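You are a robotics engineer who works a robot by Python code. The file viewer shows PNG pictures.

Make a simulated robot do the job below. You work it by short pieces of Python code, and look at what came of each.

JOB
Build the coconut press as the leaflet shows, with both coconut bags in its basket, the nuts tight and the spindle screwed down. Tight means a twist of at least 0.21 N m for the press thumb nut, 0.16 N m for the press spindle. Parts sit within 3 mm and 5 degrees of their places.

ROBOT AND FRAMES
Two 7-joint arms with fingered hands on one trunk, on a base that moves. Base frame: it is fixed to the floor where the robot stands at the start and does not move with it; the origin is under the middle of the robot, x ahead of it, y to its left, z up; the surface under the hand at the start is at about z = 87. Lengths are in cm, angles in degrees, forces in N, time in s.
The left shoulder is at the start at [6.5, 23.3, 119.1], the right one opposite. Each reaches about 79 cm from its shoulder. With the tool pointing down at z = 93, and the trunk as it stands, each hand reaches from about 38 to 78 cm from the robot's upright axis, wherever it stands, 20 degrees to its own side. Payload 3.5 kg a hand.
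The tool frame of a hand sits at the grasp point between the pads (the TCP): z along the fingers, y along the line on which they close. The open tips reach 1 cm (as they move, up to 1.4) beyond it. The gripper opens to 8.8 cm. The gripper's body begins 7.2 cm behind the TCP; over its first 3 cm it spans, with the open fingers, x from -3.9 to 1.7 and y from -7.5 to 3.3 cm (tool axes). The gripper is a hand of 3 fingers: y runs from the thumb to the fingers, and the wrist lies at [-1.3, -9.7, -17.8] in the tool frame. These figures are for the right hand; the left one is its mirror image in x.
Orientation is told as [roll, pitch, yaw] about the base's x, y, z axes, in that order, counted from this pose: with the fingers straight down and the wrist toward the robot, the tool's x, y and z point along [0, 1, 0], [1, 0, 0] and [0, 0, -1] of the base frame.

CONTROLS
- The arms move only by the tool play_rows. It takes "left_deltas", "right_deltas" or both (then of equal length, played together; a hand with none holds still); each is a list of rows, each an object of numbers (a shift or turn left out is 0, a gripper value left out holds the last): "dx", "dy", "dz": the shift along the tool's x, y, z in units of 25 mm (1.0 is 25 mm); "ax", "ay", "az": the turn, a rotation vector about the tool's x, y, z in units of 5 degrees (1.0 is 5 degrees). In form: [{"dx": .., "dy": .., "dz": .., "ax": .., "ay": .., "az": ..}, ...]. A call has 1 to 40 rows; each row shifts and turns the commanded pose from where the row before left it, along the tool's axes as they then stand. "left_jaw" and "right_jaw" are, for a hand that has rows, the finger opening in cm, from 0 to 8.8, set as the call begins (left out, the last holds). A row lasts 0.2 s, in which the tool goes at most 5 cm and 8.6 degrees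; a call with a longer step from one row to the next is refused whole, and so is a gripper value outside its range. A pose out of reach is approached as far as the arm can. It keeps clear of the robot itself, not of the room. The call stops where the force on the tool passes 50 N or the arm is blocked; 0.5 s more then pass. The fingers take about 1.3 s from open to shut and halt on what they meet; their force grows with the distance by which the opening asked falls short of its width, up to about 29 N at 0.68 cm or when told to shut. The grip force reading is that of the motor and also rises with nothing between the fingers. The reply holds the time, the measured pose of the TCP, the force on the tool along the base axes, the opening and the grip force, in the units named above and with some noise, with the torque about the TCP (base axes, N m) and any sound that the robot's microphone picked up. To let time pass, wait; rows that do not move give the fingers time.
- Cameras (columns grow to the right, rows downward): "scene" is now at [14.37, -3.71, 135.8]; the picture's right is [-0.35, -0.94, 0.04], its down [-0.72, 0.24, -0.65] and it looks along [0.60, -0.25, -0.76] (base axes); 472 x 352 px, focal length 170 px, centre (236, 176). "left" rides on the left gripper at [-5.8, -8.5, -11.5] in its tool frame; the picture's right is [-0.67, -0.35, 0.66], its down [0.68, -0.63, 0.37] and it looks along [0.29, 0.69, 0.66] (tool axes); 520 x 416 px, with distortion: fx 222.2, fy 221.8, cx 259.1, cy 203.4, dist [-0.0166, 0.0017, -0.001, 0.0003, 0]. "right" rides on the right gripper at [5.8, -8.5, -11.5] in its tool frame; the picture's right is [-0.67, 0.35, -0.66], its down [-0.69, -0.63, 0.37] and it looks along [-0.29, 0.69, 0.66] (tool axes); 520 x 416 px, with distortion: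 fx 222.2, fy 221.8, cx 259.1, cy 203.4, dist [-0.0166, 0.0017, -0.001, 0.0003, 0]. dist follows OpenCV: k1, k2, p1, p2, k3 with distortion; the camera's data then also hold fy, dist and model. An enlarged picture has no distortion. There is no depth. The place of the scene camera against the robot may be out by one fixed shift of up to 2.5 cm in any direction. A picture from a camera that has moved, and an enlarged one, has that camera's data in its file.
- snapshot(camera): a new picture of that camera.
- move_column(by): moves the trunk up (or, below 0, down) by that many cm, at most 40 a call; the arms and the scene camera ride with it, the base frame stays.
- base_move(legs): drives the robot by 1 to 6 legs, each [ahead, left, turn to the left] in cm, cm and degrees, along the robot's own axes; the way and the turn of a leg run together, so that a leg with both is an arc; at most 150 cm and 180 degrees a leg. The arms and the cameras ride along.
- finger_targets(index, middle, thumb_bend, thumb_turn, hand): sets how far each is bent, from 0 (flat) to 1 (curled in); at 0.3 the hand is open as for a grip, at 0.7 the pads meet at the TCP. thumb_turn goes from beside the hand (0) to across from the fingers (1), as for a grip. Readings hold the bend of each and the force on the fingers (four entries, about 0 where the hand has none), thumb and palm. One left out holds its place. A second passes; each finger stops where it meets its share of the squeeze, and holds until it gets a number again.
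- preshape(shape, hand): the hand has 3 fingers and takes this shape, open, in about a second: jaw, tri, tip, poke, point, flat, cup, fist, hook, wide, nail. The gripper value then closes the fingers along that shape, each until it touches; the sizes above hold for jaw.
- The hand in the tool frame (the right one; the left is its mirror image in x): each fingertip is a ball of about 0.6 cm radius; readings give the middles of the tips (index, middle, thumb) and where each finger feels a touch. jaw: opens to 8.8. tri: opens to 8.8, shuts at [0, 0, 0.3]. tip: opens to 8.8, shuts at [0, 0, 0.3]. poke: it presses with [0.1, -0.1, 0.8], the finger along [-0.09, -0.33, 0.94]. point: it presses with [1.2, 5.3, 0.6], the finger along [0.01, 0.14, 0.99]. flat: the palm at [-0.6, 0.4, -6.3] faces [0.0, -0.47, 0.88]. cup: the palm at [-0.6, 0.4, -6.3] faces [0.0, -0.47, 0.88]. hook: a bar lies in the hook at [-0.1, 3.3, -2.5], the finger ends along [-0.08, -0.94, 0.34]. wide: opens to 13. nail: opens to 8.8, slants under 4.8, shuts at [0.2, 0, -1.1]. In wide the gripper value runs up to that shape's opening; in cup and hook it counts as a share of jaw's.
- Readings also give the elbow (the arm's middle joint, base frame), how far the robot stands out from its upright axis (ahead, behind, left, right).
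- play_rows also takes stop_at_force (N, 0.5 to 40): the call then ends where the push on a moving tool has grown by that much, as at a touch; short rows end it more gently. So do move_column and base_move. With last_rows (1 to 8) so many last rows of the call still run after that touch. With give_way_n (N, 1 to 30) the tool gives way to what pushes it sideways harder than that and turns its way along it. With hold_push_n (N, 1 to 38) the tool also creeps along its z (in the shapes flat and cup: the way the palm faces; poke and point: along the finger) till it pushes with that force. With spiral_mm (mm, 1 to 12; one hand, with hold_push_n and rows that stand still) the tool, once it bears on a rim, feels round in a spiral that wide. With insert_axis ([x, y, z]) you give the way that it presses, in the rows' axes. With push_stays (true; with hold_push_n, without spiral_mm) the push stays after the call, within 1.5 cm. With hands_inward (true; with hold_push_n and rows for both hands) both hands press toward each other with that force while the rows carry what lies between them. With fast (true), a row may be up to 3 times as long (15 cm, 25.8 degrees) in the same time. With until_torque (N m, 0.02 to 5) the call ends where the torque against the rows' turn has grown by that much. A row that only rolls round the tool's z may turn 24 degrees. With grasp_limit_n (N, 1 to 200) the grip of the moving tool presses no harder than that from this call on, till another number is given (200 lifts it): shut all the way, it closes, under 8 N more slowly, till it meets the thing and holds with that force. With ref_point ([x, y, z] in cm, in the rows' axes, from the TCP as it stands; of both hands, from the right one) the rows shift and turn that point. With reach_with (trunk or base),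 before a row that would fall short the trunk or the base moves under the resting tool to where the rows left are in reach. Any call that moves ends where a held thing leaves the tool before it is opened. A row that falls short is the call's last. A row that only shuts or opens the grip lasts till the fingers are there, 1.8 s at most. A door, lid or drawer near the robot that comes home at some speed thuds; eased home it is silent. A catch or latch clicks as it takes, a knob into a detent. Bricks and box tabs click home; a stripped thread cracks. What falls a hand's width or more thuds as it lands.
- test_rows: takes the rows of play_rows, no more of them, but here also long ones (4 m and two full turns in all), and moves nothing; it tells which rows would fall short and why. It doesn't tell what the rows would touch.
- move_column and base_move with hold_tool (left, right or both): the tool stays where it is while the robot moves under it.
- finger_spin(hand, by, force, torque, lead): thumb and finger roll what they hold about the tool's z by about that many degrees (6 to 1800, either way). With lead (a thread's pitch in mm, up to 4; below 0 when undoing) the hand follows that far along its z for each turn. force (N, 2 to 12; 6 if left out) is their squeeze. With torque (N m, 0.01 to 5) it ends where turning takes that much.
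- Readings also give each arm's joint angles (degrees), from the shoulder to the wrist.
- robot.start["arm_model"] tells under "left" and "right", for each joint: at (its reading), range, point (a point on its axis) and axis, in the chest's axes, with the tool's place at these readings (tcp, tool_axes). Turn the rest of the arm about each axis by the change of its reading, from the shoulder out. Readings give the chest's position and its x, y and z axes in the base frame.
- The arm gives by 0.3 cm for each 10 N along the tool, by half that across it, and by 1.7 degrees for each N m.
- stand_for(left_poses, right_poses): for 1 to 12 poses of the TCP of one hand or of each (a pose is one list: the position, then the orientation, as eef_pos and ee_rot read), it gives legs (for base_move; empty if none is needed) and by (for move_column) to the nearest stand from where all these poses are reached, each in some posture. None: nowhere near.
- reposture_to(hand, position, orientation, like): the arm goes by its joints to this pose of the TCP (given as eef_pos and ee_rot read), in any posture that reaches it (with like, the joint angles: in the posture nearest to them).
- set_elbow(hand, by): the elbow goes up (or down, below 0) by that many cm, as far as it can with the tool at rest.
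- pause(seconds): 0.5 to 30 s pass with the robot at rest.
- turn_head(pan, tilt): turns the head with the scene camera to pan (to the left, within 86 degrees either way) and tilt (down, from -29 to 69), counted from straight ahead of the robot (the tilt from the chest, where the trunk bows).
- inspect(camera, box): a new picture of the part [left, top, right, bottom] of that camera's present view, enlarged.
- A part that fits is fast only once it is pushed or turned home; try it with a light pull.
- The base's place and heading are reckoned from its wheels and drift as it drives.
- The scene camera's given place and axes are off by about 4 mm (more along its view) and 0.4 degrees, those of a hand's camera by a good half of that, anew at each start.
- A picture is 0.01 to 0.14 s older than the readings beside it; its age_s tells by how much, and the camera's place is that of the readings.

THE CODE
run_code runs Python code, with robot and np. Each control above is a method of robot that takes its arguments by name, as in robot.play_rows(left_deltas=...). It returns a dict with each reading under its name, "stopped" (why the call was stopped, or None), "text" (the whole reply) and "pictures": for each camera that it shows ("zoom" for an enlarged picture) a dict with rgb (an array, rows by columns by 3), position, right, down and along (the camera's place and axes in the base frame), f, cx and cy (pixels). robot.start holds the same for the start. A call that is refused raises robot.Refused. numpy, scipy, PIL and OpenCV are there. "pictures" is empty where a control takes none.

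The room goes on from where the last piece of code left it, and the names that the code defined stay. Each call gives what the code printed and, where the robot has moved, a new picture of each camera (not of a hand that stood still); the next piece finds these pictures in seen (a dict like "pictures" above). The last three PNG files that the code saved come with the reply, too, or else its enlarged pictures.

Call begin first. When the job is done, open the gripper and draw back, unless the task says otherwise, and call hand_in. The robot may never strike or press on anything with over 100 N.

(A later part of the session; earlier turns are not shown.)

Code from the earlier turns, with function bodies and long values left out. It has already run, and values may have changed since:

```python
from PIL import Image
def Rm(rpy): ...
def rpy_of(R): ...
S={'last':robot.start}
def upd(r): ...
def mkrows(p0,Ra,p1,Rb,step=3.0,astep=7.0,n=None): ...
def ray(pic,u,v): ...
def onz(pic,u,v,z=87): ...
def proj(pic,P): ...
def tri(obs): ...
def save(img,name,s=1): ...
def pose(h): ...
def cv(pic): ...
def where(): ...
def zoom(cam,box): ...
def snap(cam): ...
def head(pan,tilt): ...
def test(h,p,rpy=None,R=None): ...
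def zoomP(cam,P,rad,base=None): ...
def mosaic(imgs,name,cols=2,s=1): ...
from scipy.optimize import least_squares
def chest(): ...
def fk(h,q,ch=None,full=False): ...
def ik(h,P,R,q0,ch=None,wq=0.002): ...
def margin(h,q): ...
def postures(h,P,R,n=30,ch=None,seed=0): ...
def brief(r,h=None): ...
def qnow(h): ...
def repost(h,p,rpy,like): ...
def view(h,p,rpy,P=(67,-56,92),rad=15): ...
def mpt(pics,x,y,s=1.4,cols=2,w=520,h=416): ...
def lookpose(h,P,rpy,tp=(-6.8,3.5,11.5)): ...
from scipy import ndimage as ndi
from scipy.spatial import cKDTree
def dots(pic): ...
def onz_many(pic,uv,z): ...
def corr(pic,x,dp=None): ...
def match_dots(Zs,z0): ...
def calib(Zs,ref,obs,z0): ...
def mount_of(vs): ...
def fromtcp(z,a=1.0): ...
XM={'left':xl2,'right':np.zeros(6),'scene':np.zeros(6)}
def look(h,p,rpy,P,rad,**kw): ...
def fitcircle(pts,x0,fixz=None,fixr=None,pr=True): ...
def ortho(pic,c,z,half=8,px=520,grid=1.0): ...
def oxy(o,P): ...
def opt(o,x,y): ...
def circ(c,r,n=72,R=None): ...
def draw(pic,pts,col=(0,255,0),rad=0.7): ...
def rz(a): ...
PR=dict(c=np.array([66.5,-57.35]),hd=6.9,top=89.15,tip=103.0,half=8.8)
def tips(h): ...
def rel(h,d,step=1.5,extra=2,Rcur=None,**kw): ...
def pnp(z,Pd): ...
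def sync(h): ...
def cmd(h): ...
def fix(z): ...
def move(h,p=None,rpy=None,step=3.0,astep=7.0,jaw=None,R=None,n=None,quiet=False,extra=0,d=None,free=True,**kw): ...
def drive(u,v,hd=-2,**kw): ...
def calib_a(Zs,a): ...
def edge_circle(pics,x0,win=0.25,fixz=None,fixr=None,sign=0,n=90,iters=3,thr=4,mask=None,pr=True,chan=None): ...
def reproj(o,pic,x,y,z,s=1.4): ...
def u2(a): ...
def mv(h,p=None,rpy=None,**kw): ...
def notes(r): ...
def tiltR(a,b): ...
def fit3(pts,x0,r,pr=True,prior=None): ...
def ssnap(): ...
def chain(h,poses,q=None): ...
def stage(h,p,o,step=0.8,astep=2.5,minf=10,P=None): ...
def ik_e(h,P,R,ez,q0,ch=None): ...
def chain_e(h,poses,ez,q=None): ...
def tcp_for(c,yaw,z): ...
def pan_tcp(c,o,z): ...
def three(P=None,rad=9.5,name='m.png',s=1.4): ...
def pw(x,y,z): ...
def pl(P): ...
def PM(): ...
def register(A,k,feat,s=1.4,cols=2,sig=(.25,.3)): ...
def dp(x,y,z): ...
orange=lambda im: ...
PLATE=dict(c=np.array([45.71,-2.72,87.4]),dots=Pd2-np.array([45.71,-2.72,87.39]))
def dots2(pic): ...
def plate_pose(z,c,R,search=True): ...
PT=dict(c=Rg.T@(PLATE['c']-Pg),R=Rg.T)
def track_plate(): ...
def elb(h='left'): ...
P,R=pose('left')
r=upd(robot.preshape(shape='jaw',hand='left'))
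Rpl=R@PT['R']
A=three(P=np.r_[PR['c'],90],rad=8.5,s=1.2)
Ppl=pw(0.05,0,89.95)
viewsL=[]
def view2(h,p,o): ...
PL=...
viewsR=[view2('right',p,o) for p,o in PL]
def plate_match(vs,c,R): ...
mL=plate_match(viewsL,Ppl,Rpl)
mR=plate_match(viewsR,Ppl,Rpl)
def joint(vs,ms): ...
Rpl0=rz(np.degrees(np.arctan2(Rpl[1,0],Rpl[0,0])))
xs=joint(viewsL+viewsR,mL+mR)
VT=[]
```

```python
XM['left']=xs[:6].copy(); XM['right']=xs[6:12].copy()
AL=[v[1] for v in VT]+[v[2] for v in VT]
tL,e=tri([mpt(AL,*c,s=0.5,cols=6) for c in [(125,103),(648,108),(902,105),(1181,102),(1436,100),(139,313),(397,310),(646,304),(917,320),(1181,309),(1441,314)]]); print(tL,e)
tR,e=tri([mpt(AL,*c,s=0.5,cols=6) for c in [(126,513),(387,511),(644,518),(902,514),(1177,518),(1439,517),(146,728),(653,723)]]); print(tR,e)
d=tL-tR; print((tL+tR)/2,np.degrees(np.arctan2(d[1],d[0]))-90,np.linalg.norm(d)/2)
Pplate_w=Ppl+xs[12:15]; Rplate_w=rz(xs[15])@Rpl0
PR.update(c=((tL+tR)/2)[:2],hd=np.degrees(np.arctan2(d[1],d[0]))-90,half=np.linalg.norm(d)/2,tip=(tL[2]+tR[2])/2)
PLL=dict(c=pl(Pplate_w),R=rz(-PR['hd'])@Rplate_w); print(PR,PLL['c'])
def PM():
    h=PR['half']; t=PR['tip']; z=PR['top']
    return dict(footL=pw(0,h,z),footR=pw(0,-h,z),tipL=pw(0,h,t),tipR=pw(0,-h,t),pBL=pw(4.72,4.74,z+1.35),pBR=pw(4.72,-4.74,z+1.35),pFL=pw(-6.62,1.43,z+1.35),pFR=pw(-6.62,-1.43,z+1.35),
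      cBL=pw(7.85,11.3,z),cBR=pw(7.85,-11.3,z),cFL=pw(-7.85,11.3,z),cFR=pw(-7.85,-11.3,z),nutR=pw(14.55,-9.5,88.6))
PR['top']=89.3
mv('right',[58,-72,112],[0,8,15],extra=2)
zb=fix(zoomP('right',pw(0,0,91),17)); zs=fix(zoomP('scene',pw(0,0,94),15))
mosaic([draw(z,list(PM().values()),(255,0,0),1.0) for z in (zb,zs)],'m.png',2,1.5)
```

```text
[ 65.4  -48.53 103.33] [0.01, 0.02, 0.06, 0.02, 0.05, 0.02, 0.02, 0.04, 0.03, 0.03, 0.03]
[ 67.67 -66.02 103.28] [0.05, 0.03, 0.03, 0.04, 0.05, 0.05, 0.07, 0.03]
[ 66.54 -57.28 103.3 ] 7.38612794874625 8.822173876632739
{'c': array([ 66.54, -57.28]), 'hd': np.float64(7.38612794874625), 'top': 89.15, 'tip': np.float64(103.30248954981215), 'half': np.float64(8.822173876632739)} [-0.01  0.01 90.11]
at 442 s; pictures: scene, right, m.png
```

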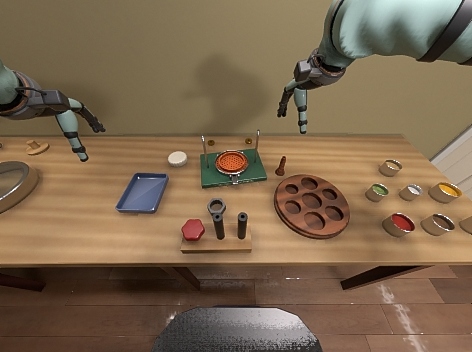

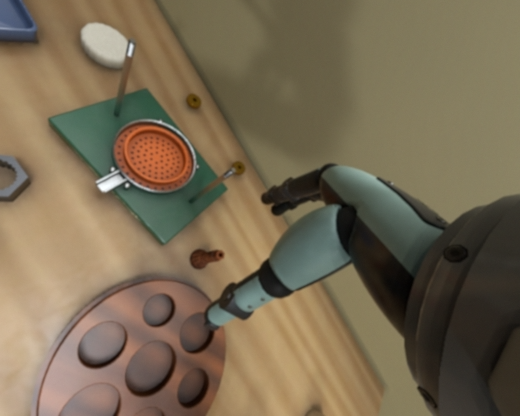

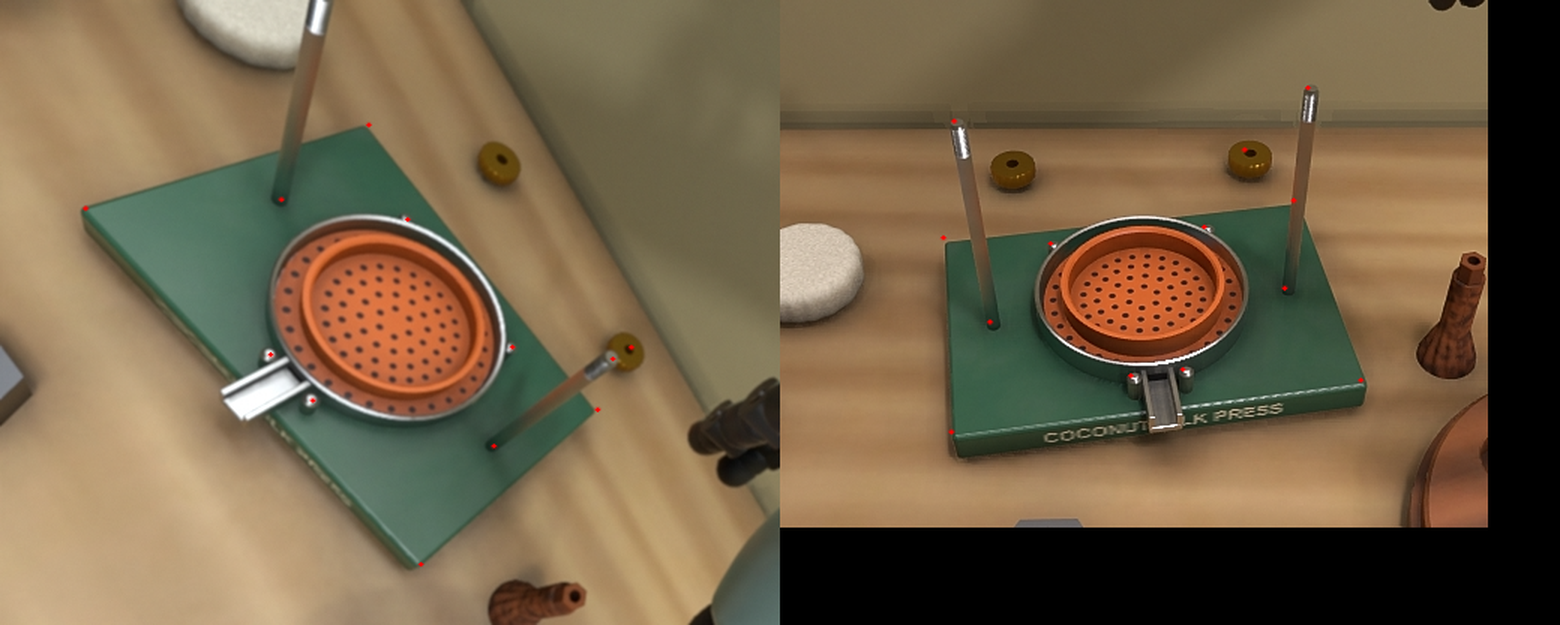

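```python
chain('right',[([42,-100,108],[0,0,60]),([34,-105,104],[0,10,105]),([24,-108,100],[0,10,105])])
mv('right',[42,-100,108],[0,0,60]); r=move('right',[34,-105,104],[0,10,105])
b1=snap('right'); b1['cam']='right'; b1['tcp']=pose('right'); b1=fix(b1)
o=dict(b1)
for u in (16.5,26.5,33.2):
    o=draw(o,[[u,-57,z] for z in range(0,101,10)],(255,0,0) if u>30 else (0,255,0),1.2)
save(o['rgb'],'m.png',2.4)
```

```text
[  42 -100  108] [0, 0, 60] [ 112.  118. -106.  107.  158.  -79.  -39.] 0.01 6 elb [  10. -109.  127.] wr [  38. -109.  126.]
[  34 -105  104] [0, 10, 105] [ 110.  120. -110.  107.  164. -108.  -70.] 0.0 0 elb [   8. -109.  126.] wr [  37. -111.  123.]
[  24 -108  100] [0, 10, 105] [ 107.  138. -114.  114.  157. -111.  -78.] 0.0 7 elb [  -1. -107.  124.] wr [  27. -114.  119.]
right pos [  33.96 -104.93  103.97] rot [  0.    9.6 105.1] F [-0.46 -0.49  0.7 ] T [-0.02  0.02  0.02] gap 8.8 gf 0.0 ff [0.1, 0.1, 0.2, 0.0, 0.1, 0.1] q [ 106  120 -106  107  164 -108  -69]
at 450 s; pictures: scene, right, m.png
```

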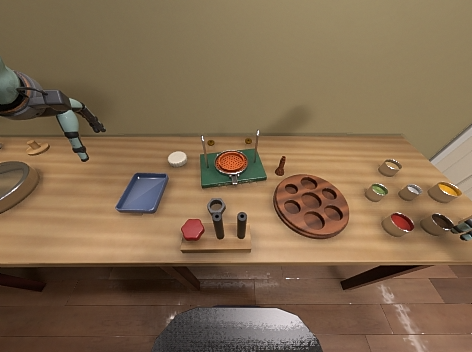

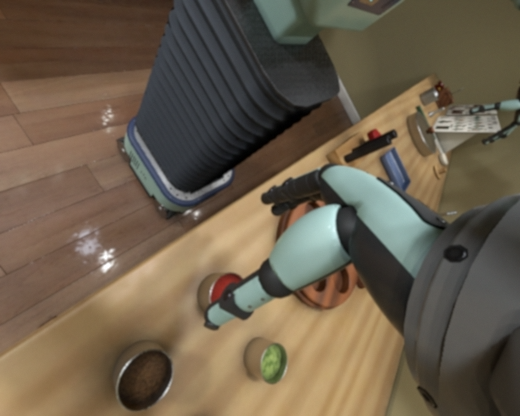

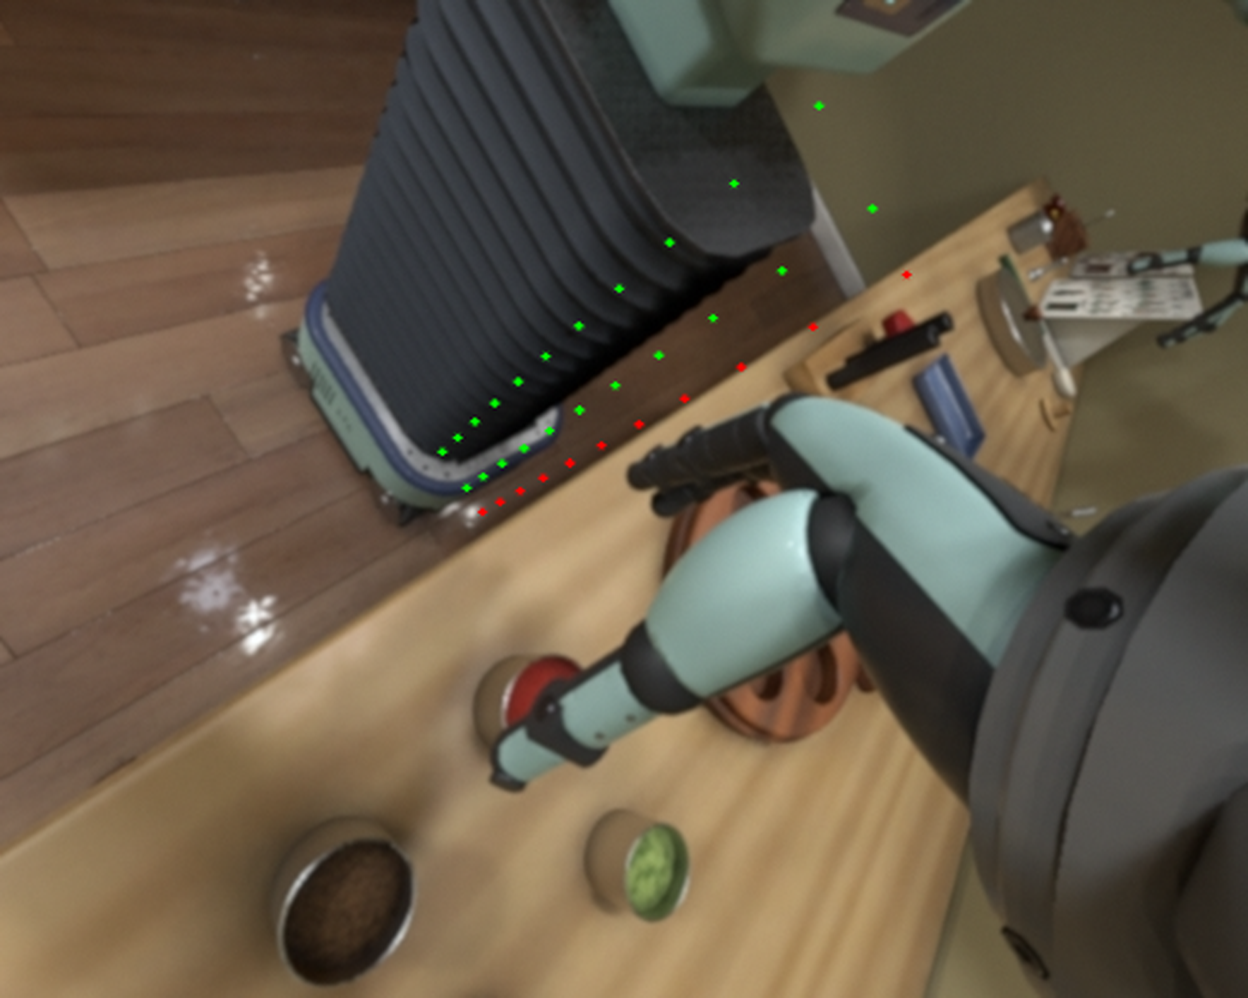

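```python
mv('right',[42,-98,110],[0,0,50]); mv('right',[50,-84,110],[0,0,15]); elb('right')
mv('left',[50,-30,110],[0,0,0]); elb('left')
STAND0=where()
r=drive(3,-57,-2)
r=drive(7,46,-2)
head(10,42); sc=ssnap()
```

```text
elbow [  20.24 -107.66  130.37] [114.  96. -96. 128. 103. -64.  61.]
elbow [ 21.71  -6.71 129.02] [104. 100. -83. 134. 100. -79.  87.]
robot [  6.46 -57.09] -2.1000000000000014 chest z 117.33 travel [-25.0, 20.5]
robot [  6.46 -57.09] -2.1000000000000014 chest z 117.33 travel [-25.0, 20.5]
robot [  2.61 -56.73] -2.3000000000000007 chest z 117.46 travel [-25.1, 20.4]
robot [  2.61 -56.73] -2.3000000000000007 chest z 117.46 travel [-25.1, 20.4]
robot [ 5.89 40.21] -3.0 chest z 117.4 travel [-25.0, 20.4]
at 467 s; pictures: scene, right, left
```

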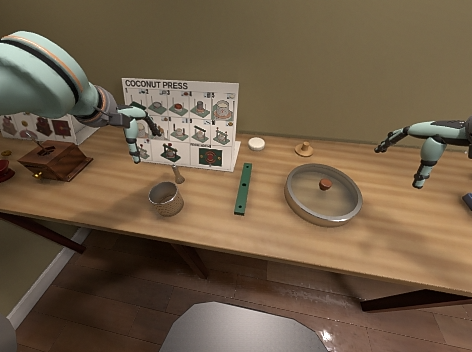

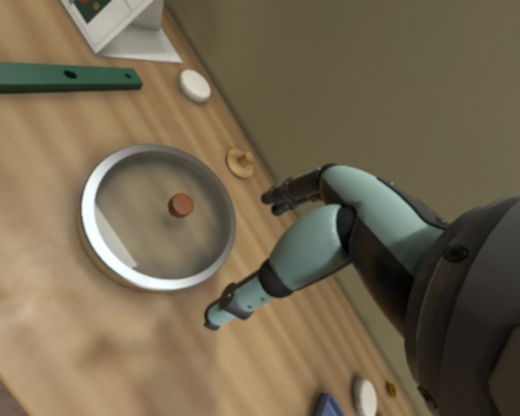

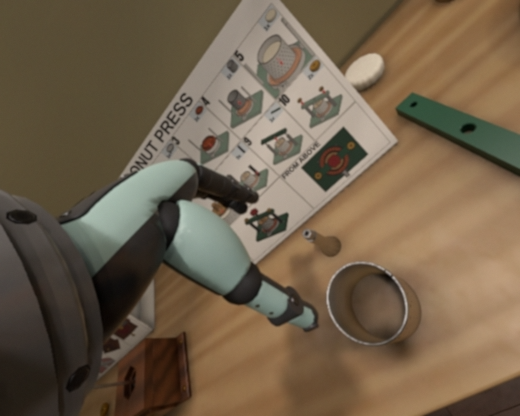

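```python
def rot_up(z):
    up=np.array([0,0,1.]); a=np.degrees(np.arctan2(up@z['right'],-(up@z['down'])))
    return np.asarray(Image.fromarray(z['rgb']).rotate(a,Image.BICUBIC))
L=[zoom('left',b) for b in ([205,15,325,111],[180,80,280,160],[250,85,360,173],[235,125,375,237])]
mosaic([rot_up(z) for z in L],'leaf.png',2,1.5)
for n,(u,v,z) in dict(basket=(163,192,94),bag=(256,142,89),plunger=(304,151,88),beam1=(247,164,88.5),beam2=(240,212,88.5),cone=(180,181,87.1),edge=(236,258,87.1),lid=(324,192,90),leafR=(232,172,87.1)).items(): print(n,onz(sc,u,v,z))
```

```text
basket [47.83 67.68 94.  ]
bag [81.46 41.31 89.  ]
plunger [78.79 21.12 88.  ]
beam1 [67.99 44.08 88.5 ]
beam2 [46.93 44.45 88.5 ]
cone [57.86 67.87 87.1 ]
edge [34.1  44.07 87.1 ]
lid [56.43 18.35 90.  ]
leafR [64.44 49.49 87.1 ]
at 470 s; pictures: leaf.png
```

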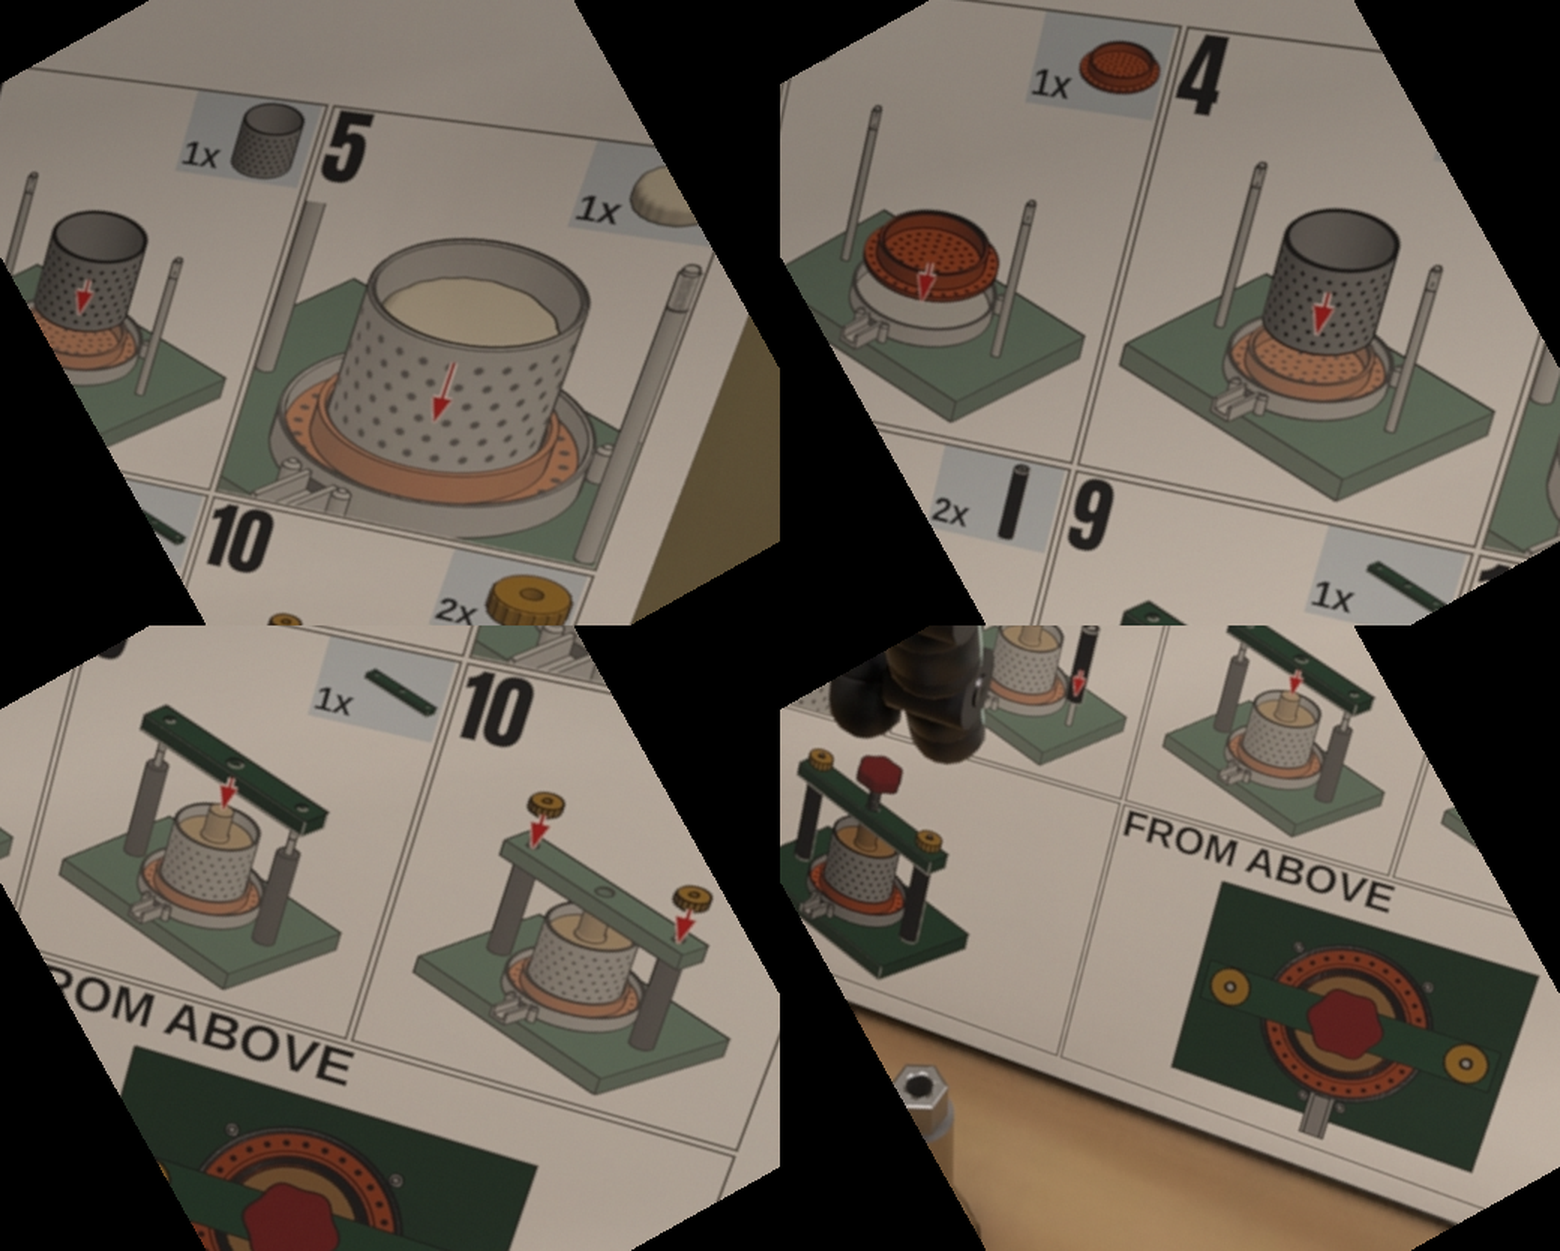

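```python
Pb=np.array([47.8,67.7,92])
Zk=[fix(zoomP('left',Pb,8))]
for p,o in [([46,73,105],[0,5,0]),([44,68,105],[0,10,45])]: Zk.append(look('left',p,o,Pb,8))
mosaic(Zk,'m.png',3,1.0)
```

```text
at 478 s; pictures: scene, left, m.png
```

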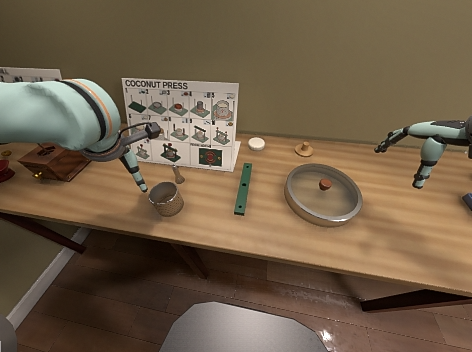

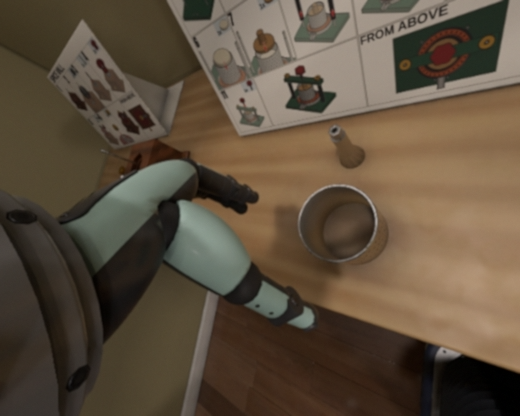

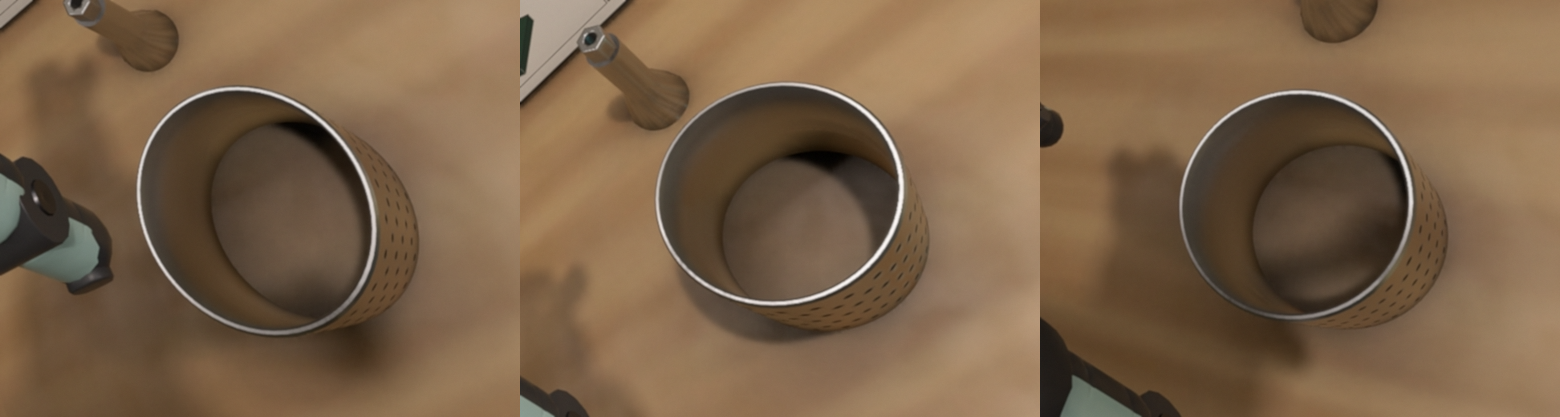

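```python
m1=lambda Zs,cl,cols=3,s=1.0:[mpt(Zs,*c,s=s,cols=cols) for c in cl]
xt=fitcircle(m1(Zk,[(136,190),(165,120),(235,86),(310,105),(365,170),(379,240),(350,312),(280,337),(200,305),(150,245),(655,200),(690,122),(785,81),(865,108),(905,180),(875,265),(770,307),(690,275),(1179,210),(1210,130),(1300,90),(1380,120),(1413,195),(1380,283),(1298,321),(1215,290)]),[47.8,67.7,94,4.1])
xb=fitcircle(m1(Zk,[(419,240),(405,290),(365,320),(929,245),(905,295),(830,331),(1448,235),(1425,290),(1360,328)]),[47.8,67.7,87.15,4.1],fixz=87.15,fixr=xt[3])
xi=fitcircle(m1(Zk,[(211,200),(225,148),(275,122),(230,265),(722,235),(745,180),(810,150),(1252,230),(1280,172),(1340,144)]),[47.8,67.7,87.15,3.9],fixz=87.15)
print('cone top',tri(m1(Zk,[(74,3),(590,39)])))
BK=dict(c=xt[:3].copy(),r=xt[3])
mosaic([draw(draw(z,circ(xt,xt[3])),circ([*xt[:2],87.15],xt[3]),(255,0,0)) for z in Zk],'m.png',3,1.0)
```

```text
circle [47.57 67.47 94.5   4.14] rms 0.064
circle [47.61 67.47 87.15  4.14] rms 0.048
circle [47.61 67.48 87.15  3.97] rms 0.063
cone top (array([58.29, 68.25, 94.95]), [0.0, 0.0])
at 478 s; pictures: m.png
```

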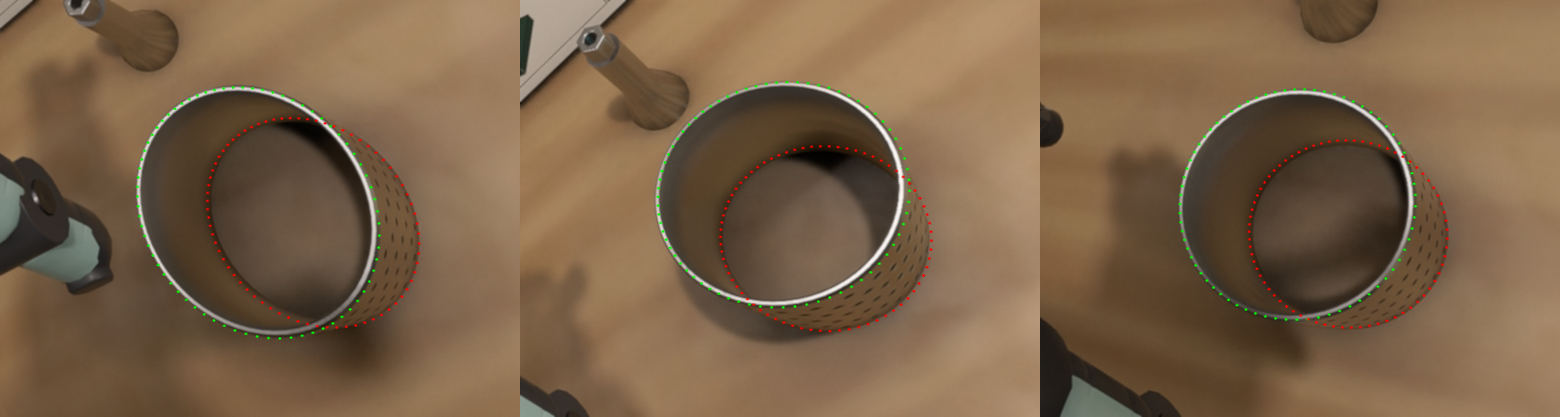

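```python
BK=dict(c=np.array([47.59,67.47,94.5]),r=4.12,h=7.35)
yG=30; oG=[0,-3,yG]
Tg=BK['c']-Rm(oG)@np.array([0.1,0,0])
mv('left',[*Tg[:2],101],oG); r=upd(robot.preshape(shape='wide',hand='left')); mv('left',jaw=9.8,extra=5)
mv('left',[*Tg[:2],96.5],oG,step=1.5,extra=1)
r=move('left',[*Tg[:2],93.3],oG,step=0.4,extra=1,stop_at_force=2); print(r.get('left_touch')); elb()
a=[zoomP('left',BK['c']-[0,0,2],8),zoomP('scene',BK['c']-[0,0,1],9)]
if not r['stopped']:
    r=move('left',jaw=0,extra=10,free=False,grasp_limit_n=18); print(r['left_fingertips'],r.get('left_touch'))
    a+=[zoomP('left',BK['c']-[0,0,2],8),zoomP('scene',BK['c']-[0,0,1],9)]
mosaic(a,'m.png',2,1.1)
```

```text
left pos [47.47 67.39 93.21] rot [-0.1 -3.3 29.8] F [ 0.13 -0.06 -0.2 ] T [ 0.    0.   -0.02] gap 9.81 gf 0.1 ff [0.1, 0.1, 0.1, 0.1, 0.0, 0.0] q [  83   83  -95  141   70 -102  151]
None
elbow [ 30.16  88.08 122.3 ] [  83.   83.  -95.  141.   70. -102.  151.]
left pos [47.45 67.41 93.41] rot [-0.1 -2.9 29.9] F [-0.52 -0.62  8.  ] T [-0.08  0.1   0.03] gap 8.26 gf 4.7 ff [3.8, 4.9, 0.0, 0.0, 11.3, 0.1] q [  83   83  -95  141   71 -101  151]
[[-0.47, 4.61, 0.33], [0.96, 4.35, 0.35], [-0.01, -5.07, 0.12]] [[-0.55, 4.16, -0.8], [0.91, 4.04, 0.37], [-0.1, -4.23, -1.19]]
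at 491 s; pictures: scene, left, m.png
```

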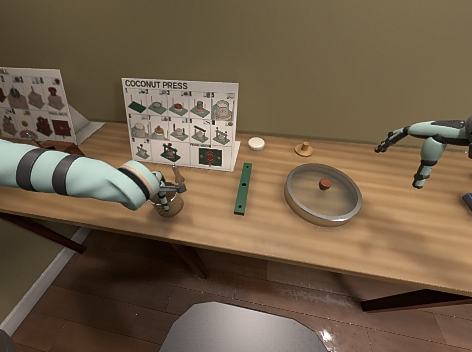

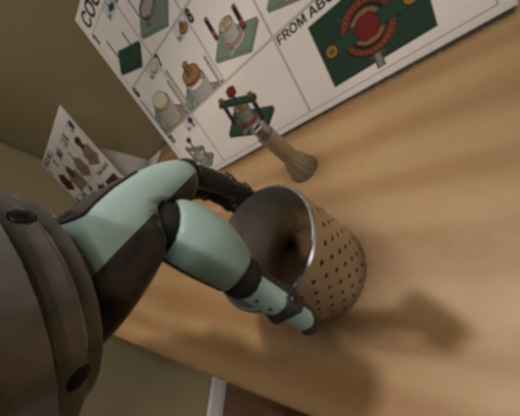

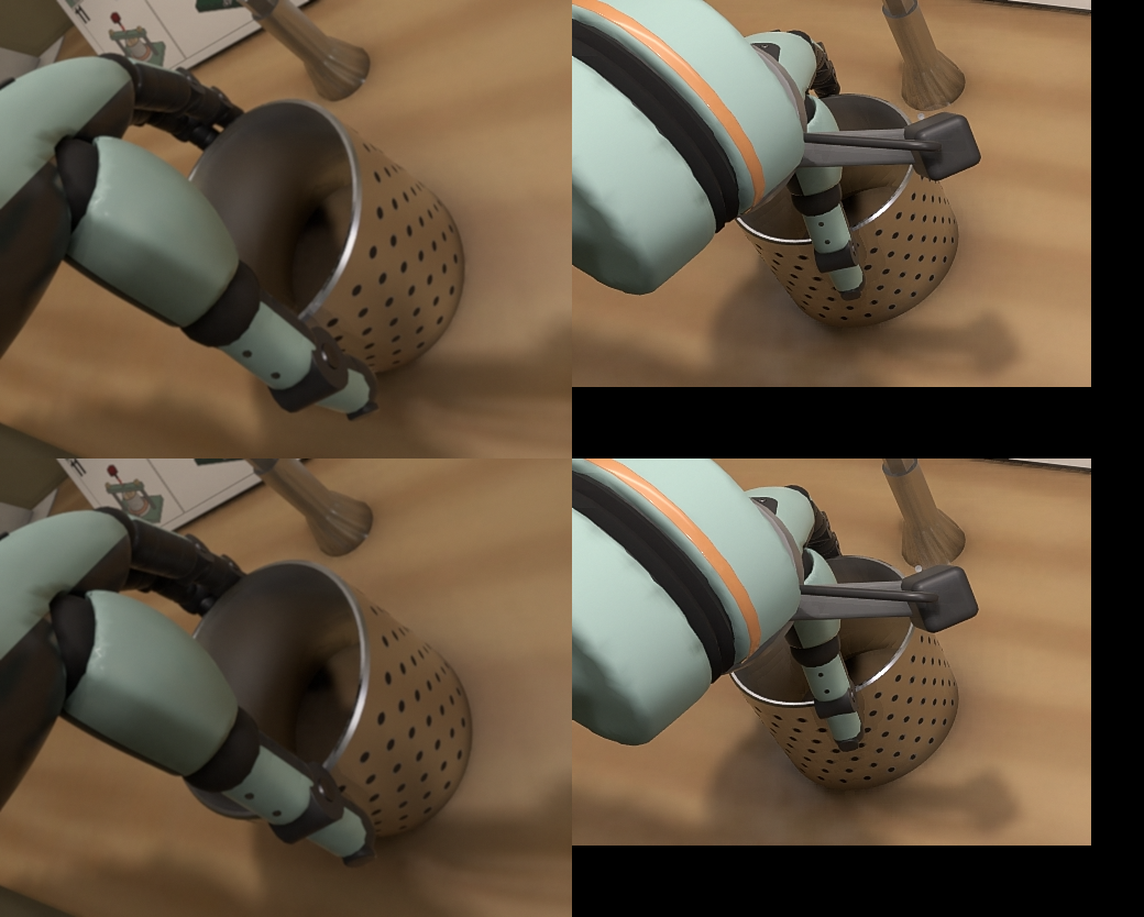

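```python
r=move('left',d=[0,0,1.5],step=0.3,extra=4); print(r['left_fingertips'],r.get('left_touch'),r['left_mean force'])
a=[zoomP('left',BK['c']-[0,0,1],8),zoomP('scene',BK['c']-[0,0,1],9)]
for i in range(3):
    r=upd(robot.pause(seconds=2)); print(r.get('left_touch'),r['left_mean force'],r['left_finger forces'],r['left_finger_force'])
mosaic(a+[zoomP('left',BK['c']-[0,0,1],8),zoomP('scene',BK['c']-[0,0,1],9)],'m.png',2,1.1)
```

```text
left pos [47.72 67.45 94.87] rot [-0.1 -3.1 29.9] F [-0.66 -0.25 -2.  ] T [-0.    0.01 -0.01] gap 8.21 gf 17.7 ff [11.9, 9.7, 0.0, 0.0, 20.7, 0.0] q [  85   85  -94  142   74 -102  150]
[[-0.47, 4.61, 0.33], [0.99, 4.37, 0.48], [0.14, -4.86, 0.2]] [[-0.45, 4.11, -0.57], [0.94, 4.14, 0.3], [-0.01, -4.21, -1.0]] [0.19, 0.06, -1.22]
[[-0.52, 4.05, -0.53], [0.91, 4.11, 0.32], [-0.03, -4.18, -0.98]] [-0.09, 0.02, -1.44] [12.5, 9.9, 0.0, 0.0, 22.0, 0.0] 18.1
[[-0.47, 4.11, -0.51], [0.91, 3.99, 0.46], [0.0, -4.2, -1.02]] [-0.35, -0.05, -1.47] [12.3, 10.0, 0.0, 0.0, 22.0, 0.0] 18.4
[[-0.52, 4.09, -0.54], [0.97, 4.01, 0.5], [-0.05, -4.25, -1.01]] [0.01, 0.0, -1.67] [12.0, 9.9, 0.0, 0.0, 21.8, 0.0] 18.5
at 499 s; pictures: scene, left, m.png
```

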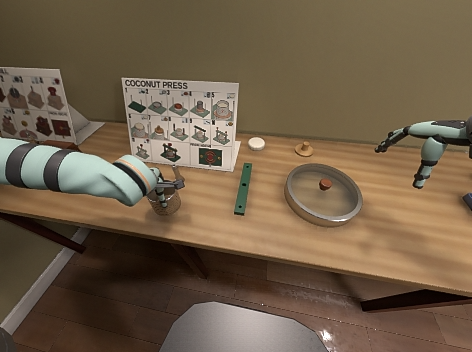

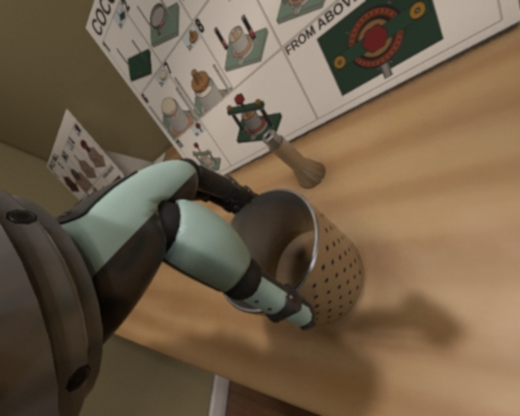

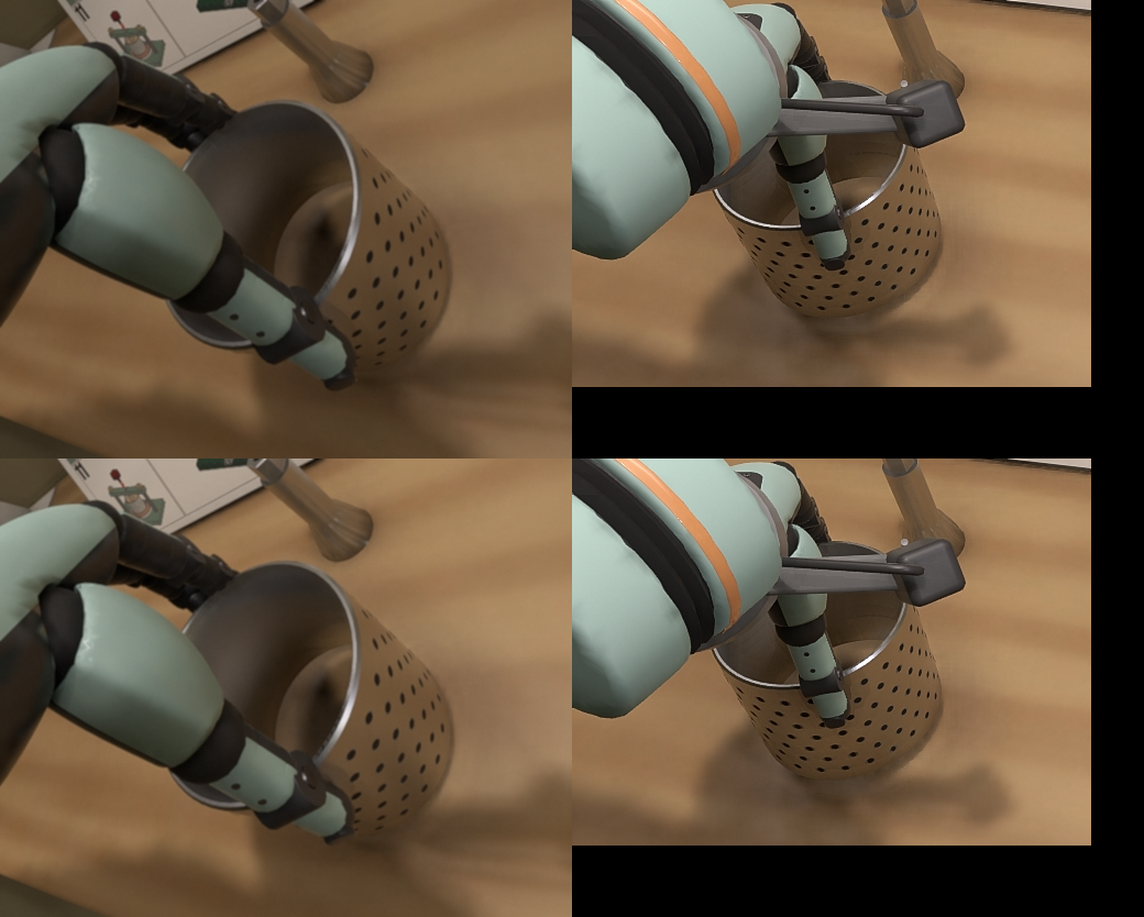

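```python
r=mv('left',[47,67.4,102],[0,-3,15],step=1,astep=2,extra=2); print(r.get('left_touch'),r['left_finger forces'])
r=drive(5.5,10,-2); print(r.get('left_touch'),r['left_finger forces'])
assert max(r['left_finger forces'])>10
r=drive(6,-58,-2); print(r.get('left_touch'),r['left_finger forces'])
head(0,42); brief(S['last'])
```

```text
[[-0.53, 4.01, -0.63], [0.84, 4.07, 0.4], [-0.1, -4.22, -1.01]] [10.0, 11.1, 0.0, 0.1, 21.1, 0.0]
robot [ 5.89 40.17] -3.0 chest z 117.32 travel [-25.0, 20.4]
robot [ 5.64 10.65] -2.1000000000000014 chest z 117.35 travel [-25.0, 20.5]
[[-0.57, 4.09, -0.6], [0.94, 4.1, 0.44], [0.0, -4.24, -1.03]] [9.9, 11.2, 0.1, 0.0, 20.7, 0.0]
robot [ 5.64 10.65] -2.1000000000000014 chest z 117.35 travel [-25.0, 20.5]
robot [  5.34 -54.4 ] -2.6999999999999993 chest z 117.43 travel [-25.0, 20.5]
[[-0.51, 4.05, -0.61], [0.9, 4.08, 0.36], [0.06, -4.24, -1.01]] [9.4, 11.4, 0.1, 0.1, 20.6, 0.0]
left pos [ 46.51 -27.57 101.83] rot [-0.1 -2.8 15.2] F [ 0.51 -0.23 -2.  ] T [-0.02 -0.01  0.03] gap 7.84 gf 18.2 ff [9.4, 10.7, 0.0, 0.0, 20.2, 0.1] q [ 143   90 -146  144   70  -72  126]
right pos [ 48.88 -82.22 109.93] rot [-0.2  0.1 14.6] F [ 0.42 -0.27  0.2 ] T [-0.    0.01  0.04] gap 8.8 gf 0.0 ff [0.0, 0.0, 0.1, 0.0, 0.1, 0.1] q [114  96 -96 128 103 -64  61]
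at 509 s; pictures: scene, right, left
```

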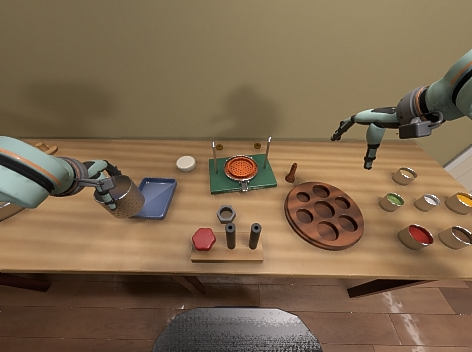

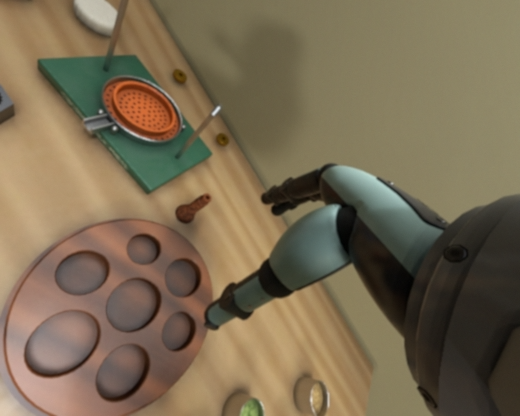

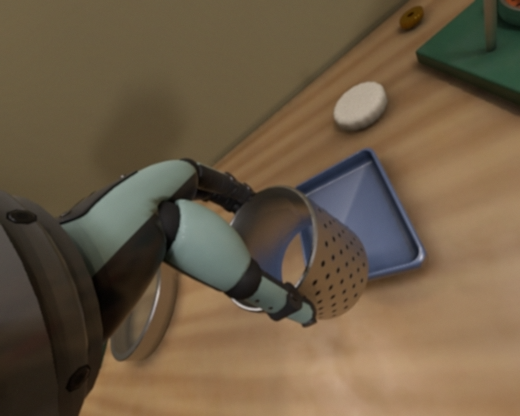

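```python
sc=ssnap(); print(onz(sc,241,167,90.1),onz(sc,213.5,143,103.3),onz(sc,270,138,103.3),'edge',onz(sc,100,272,87.15),onz(sc,400,279,87.15))
r=drive(8.5,-57.5,-2.5)
sc=ssnap()
def orange_centre(z):
    im=z['rgb'].astype(np.float32); ch=(im[...,0]-im[...,1])/(im[...,0]+6); m=(ch>0.45)&(im[...,0]>150)
    lab,n=ndi.label(ndi.binary_closing(m,iterations=2)); k=lab==np.argmax(np.bincount(lab.ravel())[1:])+1; yy,xx=np.nonzero(ndi.binary_fill_holes(k)); return xx.mean(),yy.mean()
c0=onz(sc,*orange_centre(sc),90.6); print(c0)
def view3(h,p,o,Pp,tl,tr):
    mv(h,p,o,extra=2); return [fix(zoomP(h,Pp,7)),fix(zoomP(h,tl,3.5)),fix(zoomP(h,tr,3.5))]
PR['c']=c0[:2].copy()
V=[view3('right',np.r_[PR['c'],0]+d,o,pw(0,0,90.1),PM()['tipL'],PM()['tipR']) for d,o in [([-5,-7,109],[0,0,0]),([-1,-7,109],[0,15,35])]]
mosaic(sum(V,[]),'m.png',3,1)
```

```text
[ 63.95 -59.37  90.1 ] [ 61.39 -50.7  103.3 ] [ 63.11 -67.88 103.3 ] edge [ 32.02 -22.21  87.15] [ 27.13 -95.88  87.15]
robot [  5.33 -54.39] -2.6999999999999993 chest z 117.31 travel [-25.0, 20.5]
robot [  8.47 -57.98] -2.5 chest z 117.3 travel [-25.0, 20.5]
[ 63.24 -59.08  90.6 ]
at 516 s; pictures: scene, right, left, m.png
```

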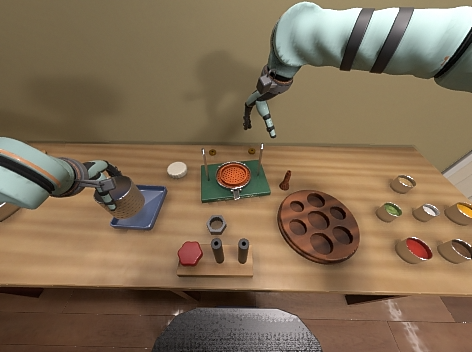

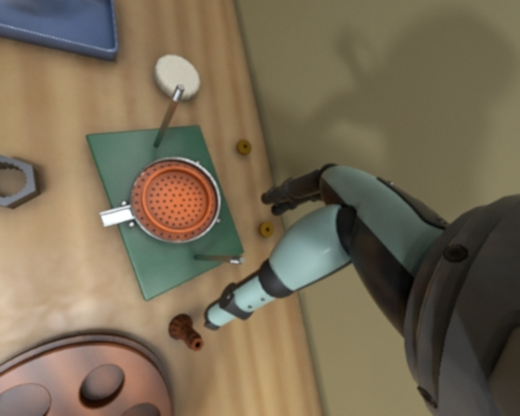

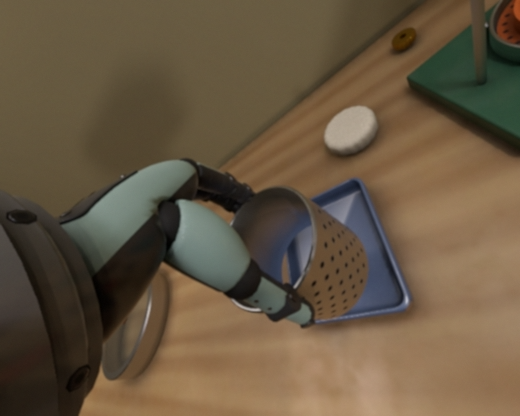

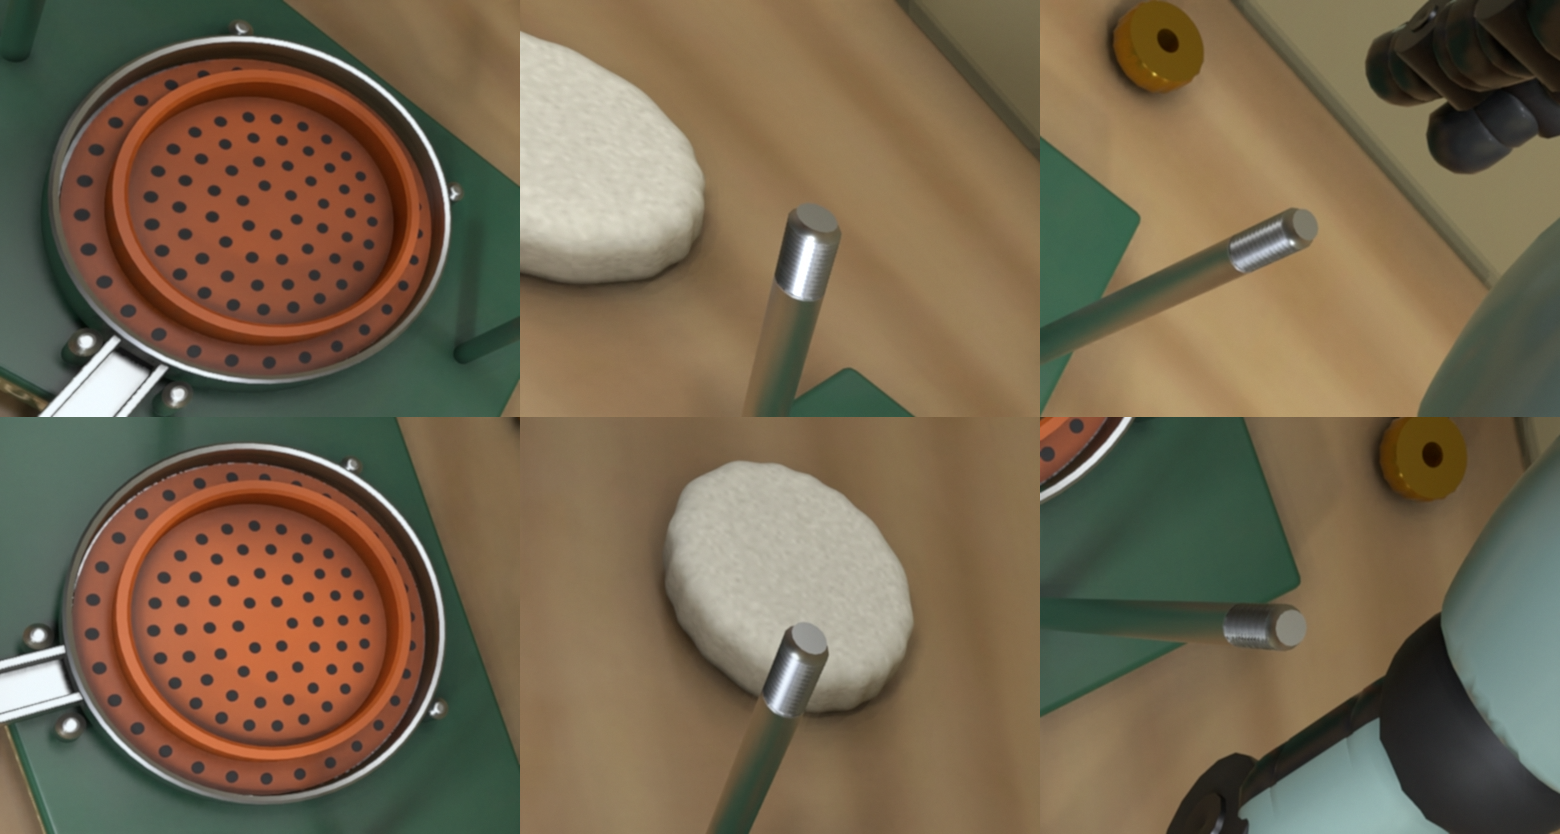

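```python
Z=sum(V,[])
def set_press(tl,tr):
    tl=np.mean(tl,0); tr=np.mean(tr,0); d=tl-tr
    PR.update(c=((tl+tr)/2)[:2],hd=np.degrees(np.arctan2(d[1],d[0]))-90); print('press',PR['c'],round(PR['hd'],2),'half',round(np.linalg.norm(d)/2,3))
tl=[onz(*mpt(Z,*c,s=1,cols=3),103.3) for c in [(815,217),(808,637)]]; tr=[onz(*mpt(Z,*c,s=1,cols=3),103.3) for c in [(1303,223),(1291,627)]]
print(tl,tr); set_press(tl,tr)
for v in V:
    c,Rp,e,n=plate_pose(v[0],pw(*PLL['c']),rz(PR['hd'])@PLL['R']); print(pl(c),e,n,np.degrees(np.arctan2(*(Rp@PLL['R'].T)[[1,0],0])))
mv('right',pw(-4,-19,104),[0,10,55])
elb('left')
path=[(pw(-13,28,102),10),(pw(-10,14,102),5),(pw(-9,3,102),3),(pw(0,0,101),3),(pw(0,0,96.5),3)]
chain_e('left',[(p,[0,-3,y]) for p,y in path],120)
```

```text
[array([ 62.46, -50.26, 103.3 ]), array([ 62.44, -50.18, 103.3 ])] [array([ 64.19, -67.83, 103.3 ]), array([ 64.17, -67.77, 103.3 ])]
press [ 63.32 -59.01] 5.64 half 8.832
[-0.04 -0.05 90.13] 0.21 73 5.689750775608919
[-0.05  0.05 90.1 ] 0.21 82 5.630048218518246
elbow [ 26.21 -10.79 134.36] [ 142.   90. -146.  144.   69.  -72.  127.]
[ 47.62 -32.42 102.  ] [ 0 -3 10] [ 145.   86. -147.  144.   72.  -66.  121.] 1.42 0 elb [ 27. -12. 136.] wr [ 39. -33. 120.]
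[ 51.99 -46.06 102.  ] [ 0 -3  5] [  84.   61.  -69.  135.   91. -116.  137.] 0.0 9 elb [ 41. -17. 120.] wr [ 41. -46. 119.]
[ 54.06 -56.91 102.  ] [ 0 -3  3] [  92.   40.  -73.  119.   93. -120.  142.] 0.0 25 elb [ 46. -28. 120.] wr [ 43. -56. 119.]
[ 63.32 -59.01 101.  ] [ 0 -3  3] [  94.   35.  -76.   96.   83. -101.  120.] 0.0 48 elb [ 46. -30. 120.] wr [ 53. -58. 118.]
[ 63.32 -59.01  96.5 ] [ 0 -3  3] [ 95.  34. -86.  95.  79. -92. 122.] 0.0 49 elb [ 46. -31. 120.] wr [ 53. -58. 114.]
at 518 s; pictures: scene, right
```

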